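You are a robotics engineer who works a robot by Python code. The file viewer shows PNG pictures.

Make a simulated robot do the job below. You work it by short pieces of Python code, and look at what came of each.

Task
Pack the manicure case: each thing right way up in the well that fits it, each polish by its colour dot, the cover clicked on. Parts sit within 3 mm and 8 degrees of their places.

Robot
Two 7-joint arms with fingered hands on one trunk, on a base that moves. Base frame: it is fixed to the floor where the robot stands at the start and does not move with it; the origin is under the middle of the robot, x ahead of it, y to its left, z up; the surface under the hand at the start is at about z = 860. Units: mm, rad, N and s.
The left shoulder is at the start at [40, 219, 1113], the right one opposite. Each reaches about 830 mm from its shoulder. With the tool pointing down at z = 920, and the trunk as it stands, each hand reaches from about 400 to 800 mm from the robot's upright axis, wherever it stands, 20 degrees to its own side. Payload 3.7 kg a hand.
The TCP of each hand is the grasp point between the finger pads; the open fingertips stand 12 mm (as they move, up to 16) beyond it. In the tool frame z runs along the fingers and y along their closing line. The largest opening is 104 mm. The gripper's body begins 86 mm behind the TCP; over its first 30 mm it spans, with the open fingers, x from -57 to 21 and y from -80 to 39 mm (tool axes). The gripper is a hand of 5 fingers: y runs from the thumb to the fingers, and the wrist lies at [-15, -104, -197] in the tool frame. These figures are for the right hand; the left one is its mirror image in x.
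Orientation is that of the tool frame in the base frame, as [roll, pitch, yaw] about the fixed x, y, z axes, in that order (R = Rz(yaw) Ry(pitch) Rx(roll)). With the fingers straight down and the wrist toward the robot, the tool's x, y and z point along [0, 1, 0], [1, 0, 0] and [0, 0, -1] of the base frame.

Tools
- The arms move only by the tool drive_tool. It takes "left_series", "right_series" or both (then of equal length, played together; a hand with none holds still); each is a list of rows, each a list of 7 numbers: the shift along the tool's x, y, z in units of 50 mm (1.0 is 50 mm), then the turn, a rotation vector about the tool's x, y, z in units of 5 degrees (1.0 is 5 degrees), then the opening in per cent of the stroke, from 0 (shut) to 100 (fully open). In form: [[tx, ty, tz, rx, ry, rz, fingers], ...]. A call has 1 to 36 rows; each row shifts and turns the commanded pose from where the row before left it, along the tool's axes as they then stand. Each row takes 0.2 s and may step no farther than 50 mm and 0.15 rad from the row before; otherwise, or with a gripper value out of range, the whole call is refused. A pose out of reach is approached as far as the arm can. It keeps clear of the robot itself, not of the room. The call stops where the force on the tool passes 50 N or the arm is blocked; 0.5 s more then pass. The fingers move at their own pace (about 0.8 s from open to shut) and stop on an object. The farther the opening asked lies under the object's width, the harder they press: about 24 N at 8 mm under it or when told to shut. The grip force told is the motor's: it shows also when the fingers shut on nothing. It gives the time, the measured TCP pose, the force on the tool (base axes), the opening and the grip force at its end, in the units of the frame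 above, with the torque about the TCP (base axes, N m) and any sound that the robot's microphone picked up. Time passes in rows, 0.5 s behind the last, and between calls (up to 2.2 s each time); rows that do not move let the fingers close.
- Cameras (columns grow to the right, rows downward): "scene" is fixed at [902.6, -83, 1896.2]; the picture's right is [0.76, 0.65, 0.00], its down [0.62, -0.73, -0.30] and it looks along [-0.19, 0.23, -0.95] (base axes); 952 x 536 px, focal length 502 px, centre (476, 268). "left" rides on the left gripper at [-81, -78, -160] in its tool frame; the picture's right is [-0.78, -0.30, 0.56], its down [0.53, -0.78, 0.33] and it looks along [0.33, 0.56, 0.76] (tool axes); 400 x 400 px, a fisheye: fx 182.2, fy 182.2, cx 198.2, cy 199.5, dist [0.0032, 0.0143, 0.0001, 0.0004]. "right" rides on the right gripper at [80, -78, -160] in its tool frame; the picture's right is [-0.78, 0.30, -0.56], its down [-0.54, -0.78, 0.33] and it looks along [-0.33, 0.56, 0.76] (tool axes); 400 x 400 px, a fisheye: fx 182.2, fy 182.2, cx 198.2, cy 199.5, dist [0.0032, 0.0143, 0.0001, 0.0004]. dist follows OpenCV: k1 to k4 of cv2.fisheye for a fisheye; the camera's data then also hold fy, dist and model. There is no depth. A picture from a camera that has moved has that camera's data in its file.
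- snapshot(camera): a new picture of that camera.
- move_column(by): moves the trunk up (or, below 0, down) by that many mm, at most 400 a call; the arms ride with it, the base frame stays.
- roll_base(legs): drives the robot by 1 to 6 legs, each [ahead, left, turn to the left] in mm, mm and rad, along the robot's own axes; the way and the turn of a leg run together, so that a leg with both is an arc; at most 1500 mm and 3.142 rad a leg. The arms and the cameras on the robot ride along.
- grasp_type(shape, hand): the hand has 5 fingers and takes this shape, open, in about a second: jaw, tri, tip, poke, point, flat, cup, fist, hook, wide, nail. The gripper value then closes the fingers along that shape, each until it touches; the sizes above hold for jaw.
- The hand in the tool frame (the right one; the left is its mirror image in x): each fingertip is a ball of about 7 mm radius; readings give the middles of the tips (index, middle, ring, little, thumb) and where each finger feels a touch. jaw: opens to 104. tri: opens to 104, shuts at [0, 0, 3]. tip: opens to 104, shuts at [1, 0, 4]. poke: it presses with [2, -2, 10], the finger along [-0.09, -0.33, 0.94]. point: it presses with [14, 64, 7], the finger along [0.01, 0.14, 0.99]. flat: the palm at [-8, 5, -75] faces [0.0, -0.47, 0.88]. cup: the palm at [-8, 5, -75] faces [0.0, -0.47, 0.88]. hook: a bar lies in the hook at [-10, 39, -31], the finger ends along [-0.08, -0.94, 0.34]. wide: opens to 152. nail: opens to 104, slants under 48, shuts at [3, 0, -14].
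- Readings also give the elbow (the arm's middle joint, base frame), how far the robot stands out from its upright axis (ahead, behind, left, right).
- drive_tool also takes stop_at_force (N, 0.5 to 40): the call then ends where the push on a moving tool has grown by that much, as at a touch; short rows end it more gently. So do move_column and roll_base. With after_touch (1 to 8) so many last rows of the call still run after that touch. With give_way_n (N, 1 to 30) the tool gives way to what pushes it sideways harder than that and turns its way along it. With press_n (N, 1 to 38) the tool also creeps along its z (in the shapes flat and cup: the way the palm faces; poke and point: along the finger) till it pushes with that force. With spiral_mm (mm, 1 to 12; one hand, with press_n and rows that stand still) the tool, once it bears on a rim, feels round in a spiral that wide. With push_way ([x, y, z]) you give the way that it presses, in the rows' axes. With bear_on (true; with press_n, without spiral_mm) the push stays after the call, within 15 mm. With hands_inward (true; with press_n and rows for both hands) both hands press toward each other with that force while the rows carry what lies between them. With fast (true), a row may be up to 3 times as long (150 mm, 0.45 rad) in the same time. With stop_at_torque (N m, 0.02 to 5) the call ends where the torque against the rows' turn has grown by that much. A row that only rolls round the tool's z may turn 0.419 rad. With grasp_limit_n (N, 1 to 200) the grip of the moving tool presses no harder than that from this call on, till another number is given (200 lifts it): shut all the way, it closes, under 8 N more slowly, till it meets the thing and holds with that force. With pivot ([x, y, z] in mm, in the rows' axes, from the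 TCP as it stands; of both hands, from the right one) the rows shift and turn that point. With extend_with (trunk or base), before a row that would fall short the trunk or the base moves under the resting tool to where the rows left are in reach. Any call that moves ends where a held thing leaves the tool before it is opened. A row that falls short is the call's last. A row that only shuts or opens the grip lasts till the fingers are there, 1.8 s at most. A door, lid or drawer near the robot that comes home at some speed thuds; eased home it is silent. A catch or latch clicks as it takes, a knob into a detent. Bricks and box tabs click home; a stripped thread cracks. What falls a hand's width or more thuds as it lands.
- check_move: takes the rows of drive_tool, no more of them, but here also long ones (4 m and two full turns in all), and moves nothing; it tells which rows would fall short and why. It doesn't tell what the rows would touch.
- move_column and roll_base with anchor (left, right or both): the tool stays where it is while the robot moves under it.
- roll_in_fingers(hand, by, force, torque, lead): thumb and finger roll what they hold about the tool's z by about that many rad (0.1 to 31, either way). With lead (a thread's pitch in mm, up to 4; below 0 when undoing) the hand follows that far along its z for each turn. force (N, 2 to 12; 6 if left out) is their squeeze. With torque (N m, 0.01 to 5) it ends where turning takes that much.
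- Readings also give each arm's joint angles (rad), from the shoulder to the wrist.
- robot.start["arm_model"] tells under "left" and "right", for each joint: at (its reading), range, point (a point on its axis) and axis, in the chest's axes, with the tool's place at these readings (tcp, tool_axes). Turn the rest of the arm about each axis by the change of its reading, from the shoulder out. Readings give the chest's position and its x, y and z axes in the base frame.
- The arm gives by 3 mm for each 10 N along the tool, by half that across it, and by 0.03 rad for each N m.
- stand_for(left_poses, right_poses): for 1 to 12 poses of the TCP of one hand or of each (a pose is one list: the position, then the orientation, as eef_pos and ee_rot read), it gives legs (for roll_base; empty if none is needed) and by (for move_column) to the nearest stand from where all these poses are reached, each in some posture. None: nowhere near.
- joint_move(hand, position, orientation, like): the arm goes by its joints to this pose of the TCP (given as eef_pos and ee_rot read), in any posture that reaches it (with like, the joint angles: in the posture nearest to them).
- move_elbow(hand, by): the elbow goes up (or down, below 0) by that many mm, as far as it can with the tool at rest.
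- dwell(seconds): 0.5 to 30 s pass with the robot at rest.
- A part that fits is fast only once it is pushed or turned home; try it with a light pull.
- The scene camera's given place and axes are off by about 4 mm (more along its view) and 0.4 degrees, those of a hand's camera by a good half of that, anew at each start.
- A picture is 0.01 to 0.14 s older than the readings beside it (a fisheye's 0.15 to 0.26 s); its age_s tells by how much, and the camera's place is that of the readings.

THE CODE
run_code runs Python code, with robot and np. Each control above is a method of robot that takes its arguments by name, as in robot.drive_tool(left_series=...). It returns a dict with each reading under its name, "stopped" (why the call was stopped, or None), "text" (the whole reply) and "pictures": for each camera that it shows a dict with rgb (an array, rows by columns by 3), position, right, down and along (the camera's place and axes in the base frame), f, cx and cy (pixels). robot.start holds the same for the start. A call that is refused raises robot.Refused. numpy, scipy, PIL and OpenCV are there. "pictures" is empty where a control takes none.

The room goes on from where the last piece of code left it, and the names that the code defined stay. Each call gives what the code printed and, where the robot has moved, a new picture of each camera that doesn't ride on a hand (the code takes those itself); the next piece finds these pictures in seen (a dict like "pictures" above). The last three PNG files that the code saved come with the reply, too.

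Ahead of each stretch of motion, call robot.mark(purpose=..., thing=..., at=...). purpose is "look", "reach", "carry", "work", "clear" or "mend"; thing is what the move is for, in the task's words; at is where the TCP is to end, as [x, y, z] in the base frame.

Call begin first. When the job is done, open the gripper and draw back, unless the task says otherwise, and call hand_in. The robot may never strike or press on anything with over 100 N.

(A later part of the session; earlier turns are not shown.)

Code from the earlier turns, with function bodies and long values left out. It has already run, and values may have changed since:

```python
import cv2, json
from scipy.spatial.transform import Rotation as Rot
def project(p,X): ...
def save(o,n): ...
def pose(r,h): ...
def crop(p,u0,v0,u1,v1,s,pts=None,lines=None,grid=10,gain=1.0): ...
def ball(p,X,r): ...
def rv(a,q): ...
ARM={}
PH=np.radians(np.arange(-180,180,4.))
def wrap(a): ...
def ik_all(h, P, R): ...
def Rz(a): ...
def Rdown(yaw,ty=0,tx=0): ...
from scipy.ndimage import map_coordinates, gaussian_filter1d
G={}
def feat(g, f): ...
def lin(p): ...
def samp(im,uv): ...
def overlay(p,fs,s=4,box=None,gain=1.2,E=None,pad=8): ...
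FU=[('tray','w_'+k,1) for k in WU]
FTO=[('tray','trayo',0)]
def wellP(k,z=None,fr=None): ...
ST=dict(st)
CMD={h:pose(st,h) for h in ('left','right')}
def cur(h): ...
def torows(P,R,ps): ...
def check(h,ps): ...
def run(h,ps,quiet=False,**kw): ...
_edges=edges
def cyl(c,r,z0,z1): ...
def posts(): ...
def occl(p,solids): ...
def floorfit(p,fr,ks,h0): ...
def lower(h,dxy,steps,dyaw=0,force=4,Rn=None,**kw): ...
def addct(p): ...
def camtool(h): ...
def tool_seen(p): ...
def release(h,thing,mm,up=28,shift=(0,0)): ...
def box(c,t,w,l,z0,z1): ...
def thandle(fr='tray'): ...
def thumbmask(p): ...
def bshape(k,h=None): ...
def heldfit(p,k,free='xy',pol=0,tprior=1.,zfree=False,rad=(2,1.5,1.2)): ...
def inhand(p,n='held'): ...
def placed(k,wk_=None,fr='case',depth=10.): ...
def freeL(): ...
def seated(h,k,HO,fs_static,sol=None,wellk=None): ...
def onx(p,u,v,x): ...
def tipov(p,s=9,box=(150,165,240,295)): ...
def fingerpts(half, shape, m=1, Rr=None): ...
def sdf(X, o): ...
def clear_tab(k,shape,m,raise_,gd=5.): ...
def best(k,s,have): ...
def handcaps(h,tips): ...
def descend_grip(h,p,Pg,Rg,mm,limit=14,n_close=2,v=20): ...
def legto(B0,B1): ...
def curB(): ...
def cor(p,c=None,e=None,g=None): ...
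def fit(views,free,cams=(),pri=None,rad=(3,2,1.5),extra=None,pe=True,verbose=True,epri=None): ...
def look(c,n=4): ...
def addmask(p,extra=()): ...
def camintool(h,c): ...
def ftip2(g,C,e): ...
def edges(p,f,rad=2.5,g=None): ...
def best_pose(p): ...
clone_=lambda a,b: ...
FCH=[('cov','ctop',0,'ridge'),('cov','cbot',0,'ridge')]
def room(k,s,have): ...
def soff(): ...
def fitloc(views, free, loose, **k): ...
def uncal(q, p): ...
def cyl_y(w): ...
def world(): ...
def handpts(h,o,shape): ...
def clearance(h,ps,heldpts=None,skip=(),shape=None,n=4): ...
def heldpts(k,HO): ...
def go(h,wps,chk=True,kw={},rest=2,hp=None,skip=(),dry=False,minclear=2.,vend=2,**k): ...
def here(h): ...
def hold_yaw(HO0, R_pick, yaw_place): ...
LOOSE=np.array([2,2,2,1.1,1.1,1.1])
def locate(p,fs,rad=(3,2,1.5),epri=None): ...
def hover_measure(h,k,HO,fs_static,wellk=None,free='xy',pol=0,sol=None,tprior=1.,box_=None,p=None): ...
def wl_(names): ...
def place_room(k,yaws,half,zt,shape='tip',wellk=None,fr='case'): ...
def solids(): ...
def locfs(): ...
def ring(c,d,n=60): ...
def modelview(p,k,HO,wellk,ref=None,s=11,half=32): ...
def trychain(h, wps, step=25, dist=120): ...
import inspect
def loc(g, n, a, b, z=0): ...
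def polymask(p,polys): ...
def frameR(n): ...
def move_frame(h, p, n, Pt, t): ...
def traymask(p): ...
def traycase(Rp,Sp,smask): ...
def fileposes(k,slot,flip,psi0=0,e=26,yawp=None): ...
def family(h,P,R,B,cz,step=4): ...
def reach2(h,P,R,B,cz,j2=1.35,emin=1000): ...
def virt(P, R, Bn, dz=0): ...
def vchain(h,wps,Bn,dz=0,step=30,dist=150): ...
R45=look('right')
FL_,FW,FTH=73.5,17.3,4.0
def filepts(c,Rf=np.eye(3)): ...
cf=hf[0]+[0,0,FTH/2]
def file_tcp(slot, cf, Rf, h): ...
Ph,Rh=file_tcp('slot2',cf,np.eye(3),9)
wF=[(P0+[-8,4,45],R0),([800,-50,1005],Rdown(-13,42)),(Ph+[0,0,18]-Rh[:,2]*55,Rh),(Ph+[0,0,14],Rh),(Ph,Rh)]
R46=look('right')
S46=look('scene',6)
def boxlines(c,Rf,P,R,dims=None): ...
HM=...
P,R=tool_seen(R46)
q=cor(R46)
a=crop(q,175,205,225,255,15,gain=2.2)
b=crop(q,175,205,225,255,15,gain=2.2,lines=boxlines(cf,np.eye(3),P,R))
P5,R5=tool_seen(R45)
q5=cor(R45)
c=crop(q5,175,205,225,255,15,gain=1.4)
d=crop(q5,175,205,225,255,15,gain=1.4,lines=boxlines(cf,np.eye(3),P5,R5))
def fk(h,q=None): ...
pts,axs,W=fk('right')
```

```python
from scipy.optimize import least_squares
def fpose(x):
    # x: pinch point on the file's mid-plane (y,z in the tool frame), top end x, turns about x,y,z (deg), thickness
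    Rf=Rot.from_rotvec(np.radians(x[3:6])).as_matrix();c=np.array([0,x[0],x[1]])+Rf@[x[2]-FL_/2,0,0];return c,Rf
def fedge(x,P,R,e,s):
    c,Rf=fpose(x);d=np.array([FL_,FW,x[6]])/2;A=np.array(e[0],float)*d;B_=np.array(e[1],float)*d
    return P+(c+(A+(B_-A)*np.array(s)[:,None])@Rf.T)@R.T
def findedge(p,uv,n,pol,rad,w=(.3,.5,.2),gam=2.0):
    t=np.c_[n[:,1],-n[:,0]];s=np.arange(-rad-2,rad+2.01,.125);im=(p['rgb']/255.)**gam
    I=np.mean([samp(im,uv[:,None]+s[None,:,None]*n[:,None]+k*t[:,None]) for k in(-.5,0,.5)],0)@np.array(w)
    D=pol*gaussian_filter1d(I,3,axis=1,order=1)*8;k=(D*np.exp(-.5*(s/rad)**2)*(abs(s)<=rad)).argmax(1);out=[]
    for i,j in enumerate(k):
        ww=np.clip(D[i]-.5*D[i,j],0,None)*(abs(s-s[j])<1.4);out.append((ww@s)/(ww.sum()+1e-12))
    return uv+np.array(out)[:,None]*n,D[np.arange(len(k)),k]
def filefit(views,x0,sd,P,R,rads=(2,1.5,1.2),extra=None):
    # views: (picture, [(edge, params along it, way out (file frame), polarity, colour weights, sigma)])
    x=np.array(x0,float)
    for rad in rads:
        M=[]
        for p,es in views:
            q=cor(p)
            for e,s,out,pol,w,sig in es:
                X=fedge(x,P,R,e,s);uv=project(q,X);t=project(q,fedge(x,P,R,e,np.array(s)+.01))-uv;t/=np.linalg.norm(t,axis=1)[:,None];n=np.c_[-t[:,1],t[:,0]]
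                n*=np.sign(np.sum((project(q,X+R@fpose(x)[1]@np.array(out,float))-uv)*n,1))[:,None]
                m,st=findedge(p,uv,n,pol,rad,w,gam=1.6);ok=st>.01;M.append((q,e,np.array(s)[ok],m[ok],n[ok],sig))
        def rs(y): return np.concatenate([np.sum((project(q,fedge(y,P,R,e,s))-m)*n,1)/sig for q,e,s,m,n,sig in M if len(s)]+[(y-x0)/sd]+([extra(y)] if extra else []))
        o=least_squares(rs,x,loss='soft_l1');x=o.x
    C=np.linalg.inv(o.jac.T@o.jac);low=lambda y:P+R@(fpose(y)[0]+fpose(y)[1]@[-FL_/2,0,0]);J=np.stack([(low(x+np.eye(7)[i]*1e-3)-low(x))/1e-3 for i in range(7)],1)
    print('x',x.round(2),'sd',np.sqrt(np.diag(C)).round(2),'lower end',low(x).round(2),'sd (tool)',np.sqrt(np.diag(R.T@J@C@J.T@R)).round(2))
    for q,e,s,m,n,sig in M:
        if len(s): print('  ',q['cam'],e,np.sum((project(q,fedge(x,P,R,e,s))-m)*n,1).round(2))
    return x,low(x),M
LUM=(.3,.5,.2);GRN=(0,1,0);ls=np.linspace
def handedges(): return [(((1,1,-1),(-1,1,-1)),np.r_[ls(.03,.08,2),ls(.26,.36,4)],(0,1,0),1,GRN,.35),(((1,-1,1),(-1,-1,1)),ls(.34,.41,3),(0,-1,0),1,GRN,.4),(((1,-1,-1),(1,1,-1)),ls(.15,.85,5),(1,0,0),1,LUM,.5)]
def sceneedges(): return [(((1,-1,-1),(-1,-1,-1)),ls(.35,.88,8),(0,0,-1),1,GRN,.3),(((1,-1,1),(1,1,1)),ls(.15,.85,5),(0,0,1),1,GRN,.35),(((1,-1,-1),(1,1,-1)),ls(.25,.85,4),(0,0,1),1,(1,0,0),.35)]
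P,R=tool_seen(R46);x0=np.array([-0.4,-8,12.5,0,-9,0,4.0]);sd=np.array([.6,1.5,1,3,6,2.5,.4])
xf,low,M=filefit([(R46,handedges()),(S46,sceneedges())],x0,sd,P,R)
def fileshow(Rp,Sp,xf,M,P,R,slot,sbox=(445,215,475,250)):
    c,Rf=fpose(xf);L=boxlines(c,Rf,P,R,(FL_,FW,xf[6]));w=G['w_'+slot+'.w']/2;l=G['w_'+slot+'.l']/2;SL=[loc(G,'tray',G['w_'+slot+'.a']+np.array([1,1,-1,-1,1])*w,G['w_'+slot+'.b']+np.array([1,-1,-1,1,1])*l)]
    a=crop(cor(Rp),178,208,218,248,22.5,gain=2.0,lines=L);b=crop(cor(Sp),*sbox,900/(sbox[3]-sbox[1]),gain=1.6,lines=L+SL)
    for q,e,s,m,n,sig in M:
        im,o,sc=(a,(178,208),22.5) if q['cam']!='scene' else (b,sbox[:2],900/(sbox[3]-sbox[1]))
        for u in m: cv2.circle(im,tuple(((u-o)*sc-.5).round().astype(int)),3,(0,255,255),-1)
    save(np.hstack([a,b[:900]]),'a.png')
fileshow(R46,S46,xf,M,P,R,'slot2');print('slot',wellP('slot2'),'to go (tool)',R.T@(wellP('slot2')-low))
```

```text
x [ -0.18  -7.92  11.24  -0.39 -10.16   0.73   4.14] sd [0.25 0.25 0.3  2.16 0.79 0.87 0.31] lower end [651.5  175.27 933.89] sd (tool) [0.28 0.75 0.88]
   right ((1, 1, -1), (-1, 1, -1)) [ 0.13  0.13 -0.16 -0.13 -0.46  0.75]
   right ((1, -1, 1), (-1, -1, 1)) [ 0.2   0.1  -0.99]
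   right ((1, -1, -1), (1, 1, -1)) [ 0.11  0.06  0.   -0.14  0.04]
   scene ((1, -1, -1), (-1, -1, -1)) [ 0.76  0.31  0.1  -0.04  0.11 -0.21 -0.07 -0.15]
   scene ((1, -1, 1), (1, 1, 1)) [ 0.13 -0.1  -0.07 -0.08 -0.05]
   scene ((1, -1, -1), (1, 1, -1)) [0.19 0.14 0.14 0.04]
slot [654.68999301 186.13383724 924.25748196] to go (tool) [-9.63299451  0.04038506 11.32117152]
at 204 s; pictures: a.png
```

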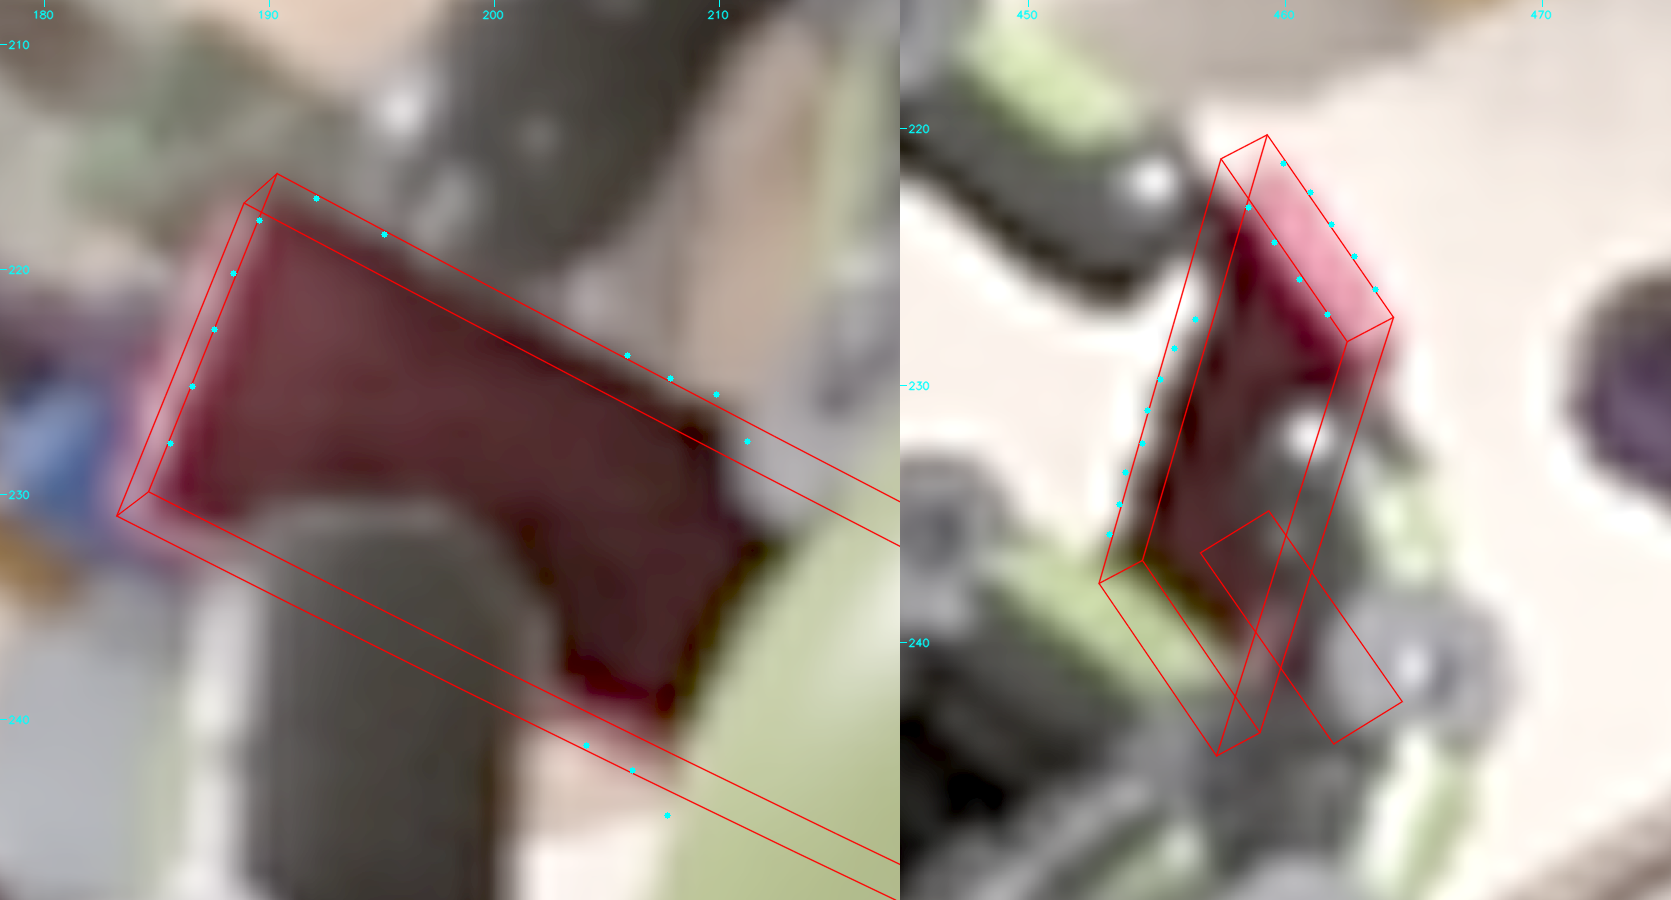

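```python
q=cor(S46)
for k in('oil','base','remover'):
    X,N=feat(G,('tray','w_'+k,0));uv=project(q,X);n=project(q,X+N*.5)-uv;n/=np.linalg.norm(n,axis=1)[:,None]
    m,st=findedge(S46,uv,n,1,1.5,GRN,1.6);d=np.sum((m-uv)*n,1);near=np.sum((q['position']-X)*N,1)>0
    print(k,'near side',d[near].mean().round(2),'far side',d[~near].mean().round(2),'vec',np.linalg.lstsq(np.c_[n,np.ones(len(n))],d,rcond=None)[0].round(2))
# the tray's pose in the hand picture: several variants
for fs,ep in((FU+FTO+FCH,None),(FU+FTO,None),(FU+FTO+FCH,LOOSE*3),(FU+FTO,LOOSE*3),(FU,LOOSE*3)):
    z=locate(R46,fs,epri=ep);print(z['e'].round(1),tool_seen(z)[0].round(2))
save(overlay(R46,FU+FTO+FCH,8,box=(150,240,300,370),gain=1.3),'b.png')
im=S46['rgb'][217:233,454:468].astype(int);print((im[...,0]-im[...,1]));print(im[...,1])
```

```text
oil near side -0.18 far side -0.2 vec [ 0.01  0.02 -0.19]
base near side -0.18 far side -0.22 vec [-0.11  0.02 -0.2 ]
remover near side -0.13 far side -0.2 vec [-0.07  0.05 -0.17]
[-2.   1.9 -0.5 -0.9  1.1 -0.4] [657.83 193.09 995.16]
[-3.   2.2 -0.5 -0.9  1.2  0.1] [657.96 193.5  994.85]
[-3.2  3.7 -1.1 -1.4  0.7 -0.4] [657.89 193.04 995.38]
[-6.2  5.6 -0.9 -1.8  0.  -0. ] [658.16 193.17 995.35]
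[-4.3  2.5 -0.6 -1.   1.   0.6] [658.31 193.81 994.7 ]
[[ 11  14  14  14  14  14  13  13  14  14  14  14  16  17]
 [  6  11  14  14  14  14  14  13  14  14  15  15  14  16]
 [ -1   8  12  14  15  15  15  14  14  15  14  15  15  16]
 [ -3   4   9  14  16  24  22  19  15  14  14  15  15  16]
 [ -2   3   8  16  14  43  39  22  19  15  14  14  14  15]
 [  0   2   7  18  42  68  74  38  17  15  14  14  14  15]
 [  1   2   6  19  48  81  96  80  21  14  16  14  14  14]
 [  3   3   6  18  42  75  99  97  65  18  15  14  14  14]
 [  3   4   7  17  33  60  88 103  91  47  15  17  14  14]
 [  5   7   9  16  27  45  71  95 101  81  17  13  15  15]
 [  7   7   0  17  25  36  53  76  95  90  62  16  17  15]
 [  0   0  11  17  25  31  40  57  78  84  65  28  19  15]
 [  5  11  13  20  26  28  31  40  55  64  51   8  13  14]
 [  4  12  16  22  25  25  23  26  34  40  34   2  11  14]
 [  0  12  18  22  23  19  14  13  15  19  18  13   7  13]
 [ 10  14  19  22  19  13   7   5   5   6   7   8   6  13]]
[[155 151 150 144 143 140 140 138 132 132 130 143 189 202]
 [159 151 148 143 139 138 140 141 165 183 204 201 205 210]
 [183 153 150 187 183 179 176 184 219 229 228 223 222 217]
 [151 107 141 232 239 230 233 235 236 237 234 231 227 222]
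 [ 92 109  95 216 241 204 216 233 233 235 236 233 230 226]
 [147 236  93 100 174 144 148 217 238 240 239 236 233 230]
 [ 92 118  56  23  58  98 126 151 234 241 238 235 231 231]
 [ 58  55  43  37   3  41 124 131 190 237 240 236 233 232]
 [ 44  47  84  35   5  10  73 127 139 208 240 238 232 231]
 [ 29 108 217  81   6   4  25  96 125 146 238 242 236 234]
 [120 224 255  94  12  13   4  36 105 128 193 239 237 234]
 [255 255 155  42  15  18  10   3  49 123 136 227 236 233]
 [250 242  92   9  16  20  15   6  12  59 104 247 242 235]
 [251 145  37  11  16  11  13  10  17  63 148 253 244 234]
 [255  98   5  15  17  14  45  97  55  72 118 242 248 239]
 [242  87   6  13  15  30 103 238 111  88  77 177 249 242]]
at 204 s; pictures: b.png
```

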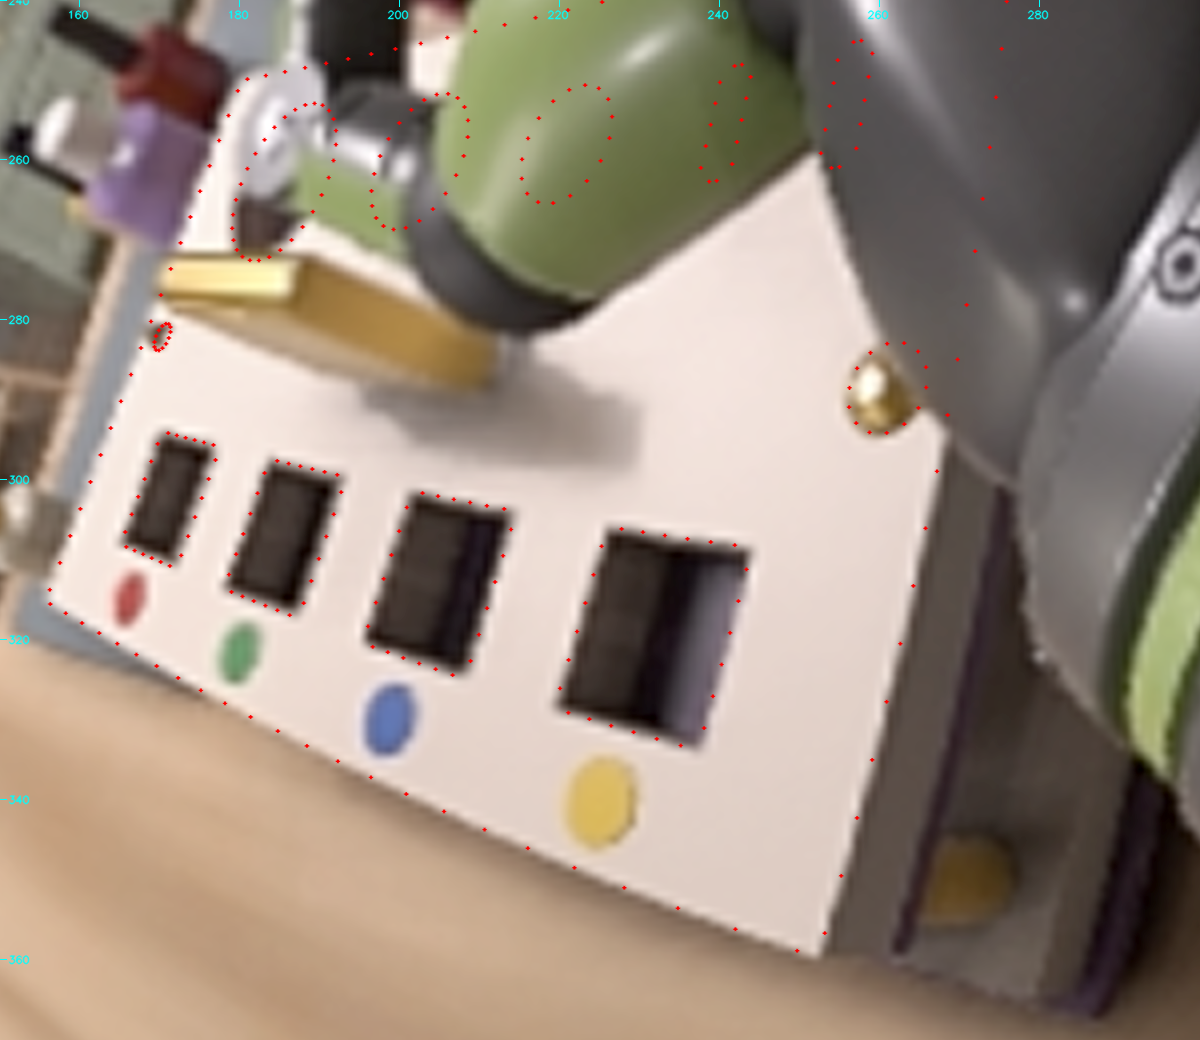

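```python
def filefit2(Rp,Sp,x0,sd,top,he=None,se=None,rads=(1.5,1.2,1.2),dsd=.9,bias=.1):
    P,R=tool_seen(Rp);x=np.r_[x0,0,0,0];x00=x.copy();sd=np.r_[sd,dsd,dsd,dsd]
    def PP(y,q): return P+(y[7:] if q['cam']=='scene' else 0)
    for rad in rads:
        M=[]
        for p,es in((Rp,he or handedges()),(Sp,se or sceneedges())):
            q=cor(p)
            for e,s,out,pol,w,sig in es:
                X=fedge(x,PP(x,q),R,e,s);uv=project(q,X);t=project(q,fedge(x,PP(x,q),R,e,np.array(s)+.01))-uv;t/=np.linalg.norm(t,axis=1)[:,None];n=np.c_[-t[:,1],t[:,0]]
                n*=np.sign(np.sum((project(q,X+R@fpose(x)[1]@np.array(out,float))-uv)*n,1))[:,None]
                m,st=findedge(p,uv,n,pol,rad,w,gam=1.3);ok=st>.01;M.append((q,e,np.array(s)[ok],(m+bias*n)[ok],n[ok],sig))
        qs=cor(Sp);endp=lambda y,s:P+y[7:]+R@(fpose(y)[0]+fpose(y)[1]@[s*FL_/2,0,0])
        def rs(y): return np.concatenate([np.sum((project(q,fedge(y,PP(y,q),R,e,s))-m)*n,1)/sig for q,e,s,m,n,sig in M if len(s)]+[(y-x00)/sd]+([(project(qs,endp(y,1))-top)/.2] if top is not None else []))
        o=least_squares(rs,x,loss='soft_l1');x=o.x
    C=np.linalg.inv(o.jac.T@o.jac);J=np.stack([(endp(x+np.eye(10)[i]*1e-3,-1)-endp(x,-1))/1e-3 for i in range(10)],1)
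    print('x',x.round(2),'sd',np.sqrt(np.diag(C)).round(2),'\nlower end',endp(x,-1).round(2),'sd (tool)',np.sqrt(np.diag(R.T@J@C@J.T@R)).round(2),'top px',project(qs,endp(x,1)).round(2))
    for q,e,s,m,n,sig in M:
        if len(s): print('  ',q['cam'],e,np.sum((project(q,fedge(x,PP(x,q),R,e,s))-m)*n,1).round(2))
    return x,endp(x,-1),M
def fileshow2(Rp,Sp,xf,M,slot,sbox=(445,215,475,250)):
    P,R=tool_seen(Rp);c,Rf=fpose(xf);dm=(FL_,FW,xf[6]);w=G['w_'+slot+'.w']/2;l=G['w_'+slot+'.l']/2;SL=[loc(G,'tray',G['w_'+slot+'.a']+np.array([1,1,-1,-1,1])*w,G['w_'+slot+'.b']+np.array([1,-1,-1,1,1])*l)]
    tp=np.array(Rp['st']['right_fingertips']);qs=cor(Sp);qr=cor(Rp)
    a=crop(qr,178,208,218,248,22.5,gain=2.0,lines=boxlines(c,Rf,P,R,dm)+[ball(qr,P+R@tp[i],6.5) for i in(0,4)]);b=crop(qs,*sbox,900/(sbox[3]-sbox[1]),gain=1.4,lines=boxlines(c,Rf,P+xf[7:],R,dm)+SL+[ball(qs,P+xf[7:]+R@tp[i],6.5) for i in(0,4)])
    for q,e,s,m,n,sig in M:
        im,o,sc=(a,(178,208),22.5) if q['cam']!='scene' else (b,sbox[:2],900/(sbox[3]-sbox[1]))
        for u in m: cv2.circle(im,tuple(((u-o)*sc-.5).round().astype(int)),3,(0,255,255),-1)
    save(np.hstack([a,b[:900]]),'a.png')
def handedges(): return [(((1,1,-1),(-1,1,-1)),np.r_[ls(.03,.08,2),ls(.22,.31,4)],(0,1,0),1,GRN,.35),(((1,-1,1),(-1,-1,1)),ls(.335,.375,3),(0,-1,0),1,GRN,.4),(((1,-1,1),(-1,-1,1)),[.015,.04],(0,-1,0),1,GRN,.5),(((1,-1,-1),(1,1,-1)),ls(.15,.85,5),(1,0,0),1,LUM,.5)]
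def sceneedges(): return [(((1,-1,-1),(-1,-1,-1)),ls(.42,.88,7),(0,0,-1),1,GRN,.25),(((1,-1,1),(1,1,1)),ls(.15,.85,5),(0,0,1),1,GRN,.35),(((1,-1,-1),(1,1,-1)),ls(.25,.85,4),(0,0,1),1,(1,0,0),.35)]
x0=np.array([-0.4,-8,12,0,-10,0,4.0]);sd=np.array([.6,1.5,1,3,6,1.5,.4])
xf,low,M=filefit2(R46,S46,x0,sd,np.array([461.4,225.1]))
fileshow2(R46,S46,xf,M,'slot2');print('to go (tool)',R.T@(wellP('slot2')-low))
```

```text
x [  0.03  -8.07  11.27   0.8  -11.7    1.79   4.06   1.22  -0.42  -0.33] sd [0.46 0.83 0.41 2.1  1.03 0.8  0.3  0.85 0.63 0.95] 
lower end [651.45 173.34 933.92] sd (tool) [1.05 0.97 1.25] top px [461.36 224.99]
   right ((1, 1, -1), (-1, 1, -1)) [ 0.32  0.26 -0.05 -0.03  0.07 -0.12]
   right ((1, -1, 1), (-1, -1, 1)) [-0.01 -0.05 -0.09]
   right ((1, -1, 1), (-1, -1, 1)) [0.93 0.61]
   right ((1, -1, -1), (1, 1, -1)) [ 0.1   0.1  -0.01 -0.09 -0.04]
   scene ((1, -1, -1), (-1, -1, -1)) [ 0.04 -0.17  0.02  0.01 -0.02  0.15 -0.09]
   scene ((1, -1, 1), (1, 1, 1)) [-0.05 -0.26 -0.12 -0.17  0.18]
   scene ((1, -1, -1), (1, 1, -1)) [ 0.07  0.14  0.12 -0.01]
to go (tool) [-9.66980127 -0.45106281 13.1861327 ]
at 204 s; pictures: a.png
```

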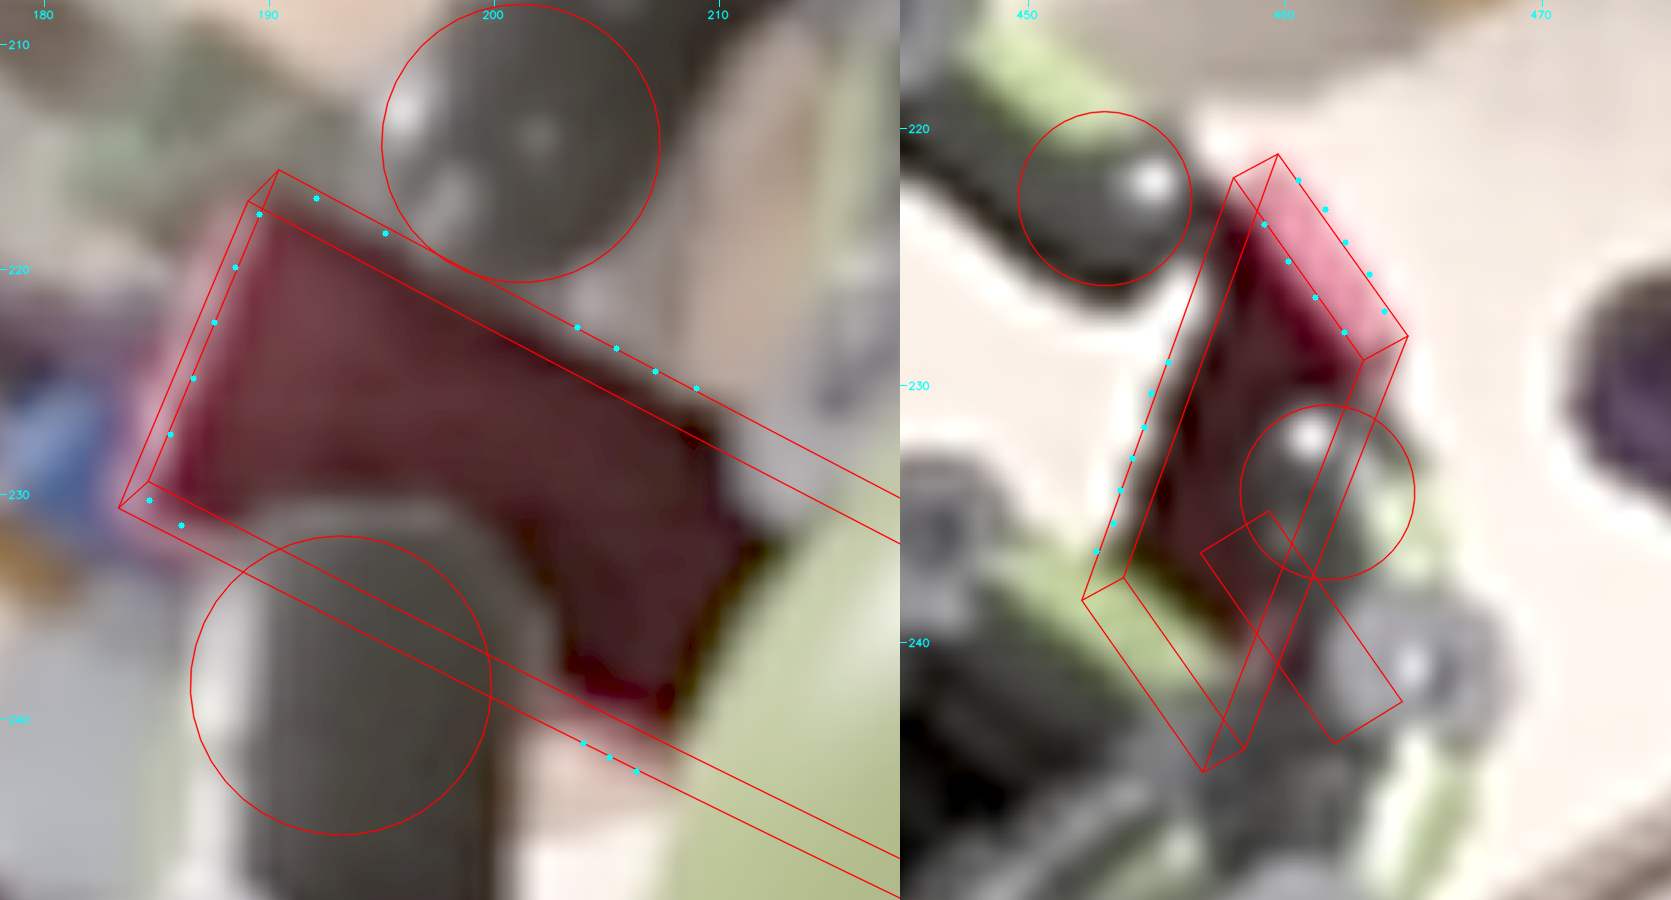

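```python
def postures(P,R,j7=(2.845,2.97),h='right'):
    B=curB();cz=ST['chest position'][2];Rb=Rz(np.radians(B[2]));c=np.array([B[0],B[1],cz])+Rb@[2,0.8,0]
    Q,mg,E,d=ik_all(h,Rb.T@(np.array(P,float)-c),Rb.T@R);n=len(PH);Q=Q[:n];out=[]
    idx=np.arange(30,56);q7=np.unwrap(Q[idx,6]);q7+=2*np.pi*np.round((2.85-q7[16])/(2*np.pi))
    for t in j7:
        f=np.interp(-t,-q7,idx);i=int(f);q=Q[i]+(f-i)*wrap(Q[i+1]-Q[i]);pts,axs,W=fk(h,q)
        e=pts[4]+(pts[4]-W)*.28;out.append('J7 %.2f: elbow %s forearm at edge %.0f wrist %.0f'%(t,pts[3].round(),e[2],W[2]))
    return ' | '.join(out)
def tool_for_low(xf,Lw,psi,roll):
    # tool pose that puts the middle of the file's lower end at Lw
    R=Rdown(G['tray.t']-180,psi)@rv(np.array([0,0,1.]),np.radians(roll));c,Rf=fpose(xf);return np.array(Lw)-R@(c+Rf@[-FL_/2,0,0]),R
print('now',postures(*here('right')))
W2=wellP('slot2')
for psi,roll,hh in((90,12,6),(90,8,-4),(90,4,-12),(88,4,-12),(86,4,-12),(90,0,-12),(86,0,-12),(92,6,-12)):
    Pn,Rn=tool_for_low(xf,W2+[0,0,hh],psi,roll);print(psi,roll,hh,Pn.round(),postures(Pn,Rn))
```

```text
now J7 2.85: elbow [ 487. -253.  920.] forearm at edge 918 wrist 979 | J7 2.97: elbow [ 504. -258.  946.] forearm at edge 942 wrist 979
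90 12 6 [674. 202. 989.] J7 2.85: elbow [ 491. -239.  920.] forearm at edge 921 wrist 996 | J7 2.97: elbow [ 507. -245.  945.] forearm at edge 943 wrist 996
90 8 -4 [670. 203. 980.] J7 2.85: elbow [ 485. -240.  912.] forearm at edge 911 wrist 980 | J7 2.97: elbow [ 501. -246.  937.] forearm at edge 933 wrist 980
90 4 -12 [666. 204. 973.] J7 2.85: elbow [ 478. -240.  905.] forearm at edge 902 wrist 965 | J7 2.97: elbow [ 496. -245.  929.] forearm at edge 925 wrist 965
88 4 -12 [667. 206. 972.] J7 2.85: elbow [ 489. -240.  917.] forearm at edge 914 wrist 971 | J7 2.97: elbow [ 505. -244.  943.] forearm at edge 938 wrist 971
86 4 -12 [667. 208. 971.] J7 2.85: elbow [ 498. -240.  930.] forearm at edge 927 wrist 977 | J7 2.97: elbow [ 514. -243.  956.] forearm at edge 951 wrist 977
90 0 -12 [662. 205. 973.] J7 2.85: elbow [ 477. -240.  903.] forearm at edge 900 wrist 958 | J7 2.97: elbow [ 496. -245.  928.] forearm at edge 923 wrist 958
86 0 -12 [663. 210. 972.] J7 2.85: elbow [ 497. -240.  929.] forearm at edge 925 wrist 970 | J7 2.97: elbow [ 514. -243.  956.] forearm at edge 950 wrist 970
92 6 -12 [668. 202. 973.] J7 2.85: elbow [ 469. -239.  894.] forearm at edge 892 wrist 962 | J7 2.97: elbow [ 487. -246.  917.] forearm at edge 913 wrist 962
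at 204 s; pictures: none, as the robot has not moved
```

```python
Rs0=Rdown(G['tray.t']-180,90);fw,lf=Rs0[:,1],Rs0[:,2]
def rel_to(Rp,xf,Pn,Rn):
    # commanded pose for the wanted true pose, by the last measured one
    Ps,Rs=tool_seen(Rp);Ps=Ps+xf[7:];P,R=pose(Rp['st'],'right');return P+(Pn-Ps),Rn@Rs.T@R
def lowpath(Rp,xf,wps,rest=2):
    # wps: (place of the lower end, psi, roll)
    ps=[(*rel_to(Rp,xf,*tool_for_low(xf,L,psi,roll)),0) for L,psi,roll in wps];return ps+[ps[-1]]*rest
xm=xf.copy();xm[4]=-11.2;xm[5]=1.3
P,R=tool_seen(R46);L0=P+xm[7:]+R@(fpose(xm)[0]+fpose(xm)[1]@[-FL_/2,0,0]);L1=W2+[0,0,8.5]-fw*1.
wl=[(L0+(L1-L0)*f,90-4*g,22*f) for f,g in((.15,.4),(.45,.8),(.78,1),(1,1))]
ps=lowpath(R46,xm,wl);CMD['right']=cur('right')
print(clearance('right',ps,filepts(*fpose(xm))),check('right',ps).split('\n')[0])
for L,psi,roll in wl: print(postures(*tool_for_low(xm,L,psi,roll)))
```

```text
[('held-tray', (4.5, 3)), ('tray', (10.0, 5)), ('held-bristles', (28.2, 3)), ('post1', (29.5, 3)), ('bristles', (35.2, 3)), ('held-post1', (36.9, 0))] every row is in reach
J7 2.85: elbow [ 496. -251.  932.] forearm at edge 930 wrist 990 | J7 2.97: elbow [ 512. -255.  958.] forearm at edge 955 wrist 990
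J7 2.85: elbow [ 504. -245.  941.] forearm at edge 942 wrist 1006 | J7 2.97: elbow [ 518. -250.  968.] forearm at edge 966 wrist 1006
J7 2.85: elbow [ 508. -239.  945.] forearm at edge 947 wrist 1019 | J7 2.97: elbow [ 521. -245.  971.] forearm at edge 971 wrist 1019
J7 2.85: elbow [ 508. -235.  944.] forearm at edge 947 wrist 1026 | J7 2.97: elbow [ 521. -242.  970.] forearm at edge 971 wrist 1026
at 204 s; pictures: scene
```

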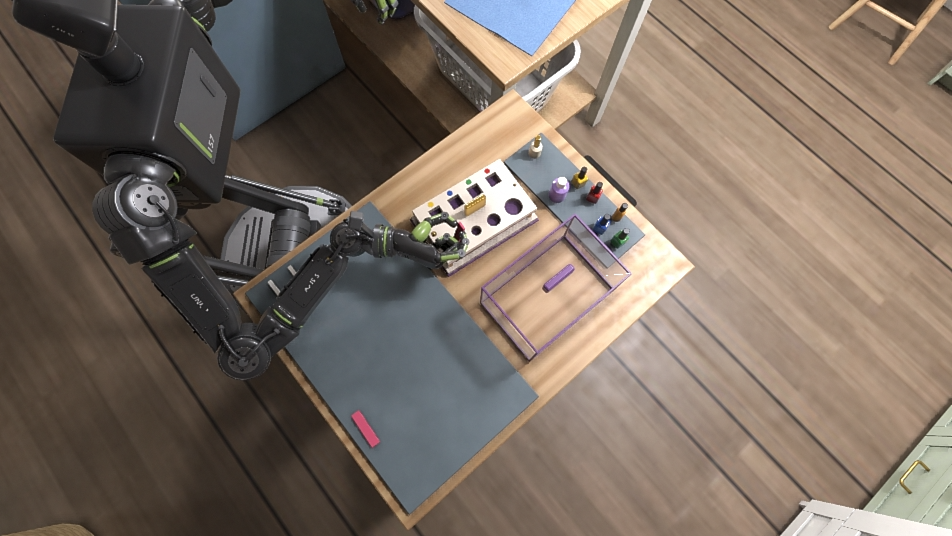

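```python
def tool_for_low(xf,Lw,tilt,roll):
    # file leans by tilt (top to the left) and by roll in its own plane (top forward); middle of its lower end at Lw
    c,Rf=fpose(xf);R=Rdown(G['tray.t']-180,90-tilt)@rv(np.array([0,0,1.]),np.radians(roll))@Rf.T;return np.array(Lw)-R@(c+Rf@[-FL_/2,0,0]),R
wl=[(L0+(L1-L0)*f,11.2+4*g,1.3+20.7*f) for f,g in((.15,.4),(.45,.8),(.78,1),(1,1))]
ps=lowpath(R46,xm,wl);CMD['right']=cur('right')
print(clearance('right',ps,filepts(*fpose(xm))),check('right',ps).split('\n')[0],postures(*tool_for_low(xm,*wl[-1])));print(np.round(torows(*CMD['right'],ps),2))
r=run('right',ps,stop_at_force=3);print(ST['right_fingertips'],ST['right_joint angles'],ST['right_elbow'])
R47=look('right');S47=look('scene',6)
R47['mask']=polymask(R47,[HM]);occl(R47,[thandle()]);R47['e']=locate(R47,FU+FTO+FCH)['e'];print(R47['e'].round(1),tool_seen(R47)[0],here('right')[0])
fileshow2(R47,S47,xm,[],'slot2',(448,220,483,255));save(overlay(R47,FU+FTO+FCH,4,box=(100,80,400,380),gain=1.3),'b.png');save(crop(cor(S47),448,220,483,255,26,gain=1.4),'c.png')
```

```text
[('held-tray', (4.8, 5)), ('tray', (11.7, 3)), ('held-bristles', (28.5, 5)), ('post1', (30.9, 5)), ('bristles', (36.4, 3)), ('held-post1', (36.8, 0))] every row is in reach J7 2.85: elbow [ 506. -220.  936.] forearm at edge 939 wrist 1026 | J7 2.97: elbow [ 521. -228.  963.] forearm at edge 965 wrist 1026
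[[-0.02  0.07  0.07 -0.33 -0.33  0.57  0.  ]
 [-0.03  0.12  0.11 -0.28 -0.34  1.21  0.  ]
 [-0.02  0.14  0.1  -0.3  -0.18  1.33  0.  ]
 [-0.01  0.09  0.06 -0.18 -0.01  0.89  0.  ]
 [ 0.    0.    0.    0.    0.    0.    0.  ]
 [ 0.    0.    0.    0.    0.    0.    0.  ]]
right t=204.4 P [667.3 189.2 994.2] yaw -18.0 err [-17.2 -11.5   7. ] [ -3.13 -18.3    4.16] F [0.4, 0.5, -0.4] open 13.2 grip 5.3 | stopped: stopped in row 2 (right hand): the arm was blocked (forearm on something outside); the commanded pose is now the measured one
    right_touch: [[-0.9, 8.9, -8.0], -, -, -, [-1.1, -9.0, -7.9]]
    right joints allow a turn about the tool's z of: [2.094, -0.873]
    the right forearm leant on something, up to 44 N
    hardest press of base, trunk or arm so far: 40 N
    stops so far: 1
    stopped in row 2 (right hand): the arm was blocked (forearm on something outside); the commanded pose is now the measured one
[[2.9, 13.6, -14.0], [-9.4, -2.8, -57.8], [-24.6, -4.7, -63.9], [-36.2, -7.0, -68.9], [2.9, -15.3, -15.0]] [0.586, 0.773, -0.744, 2.023, -0.351, -0.993, 2.789] [487.5, -253.0, 919.2]
[-1.1  1.  -1.3  1.1 -0.4 -2.3] [664.59016204 189.416443   995.35288058] [667.07771669 190.4375072  994.75585316]
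at 204 s; hardest press of base, trunk or arm so far: 40 N; pictures: scene, a.png, b.png, c.png
```

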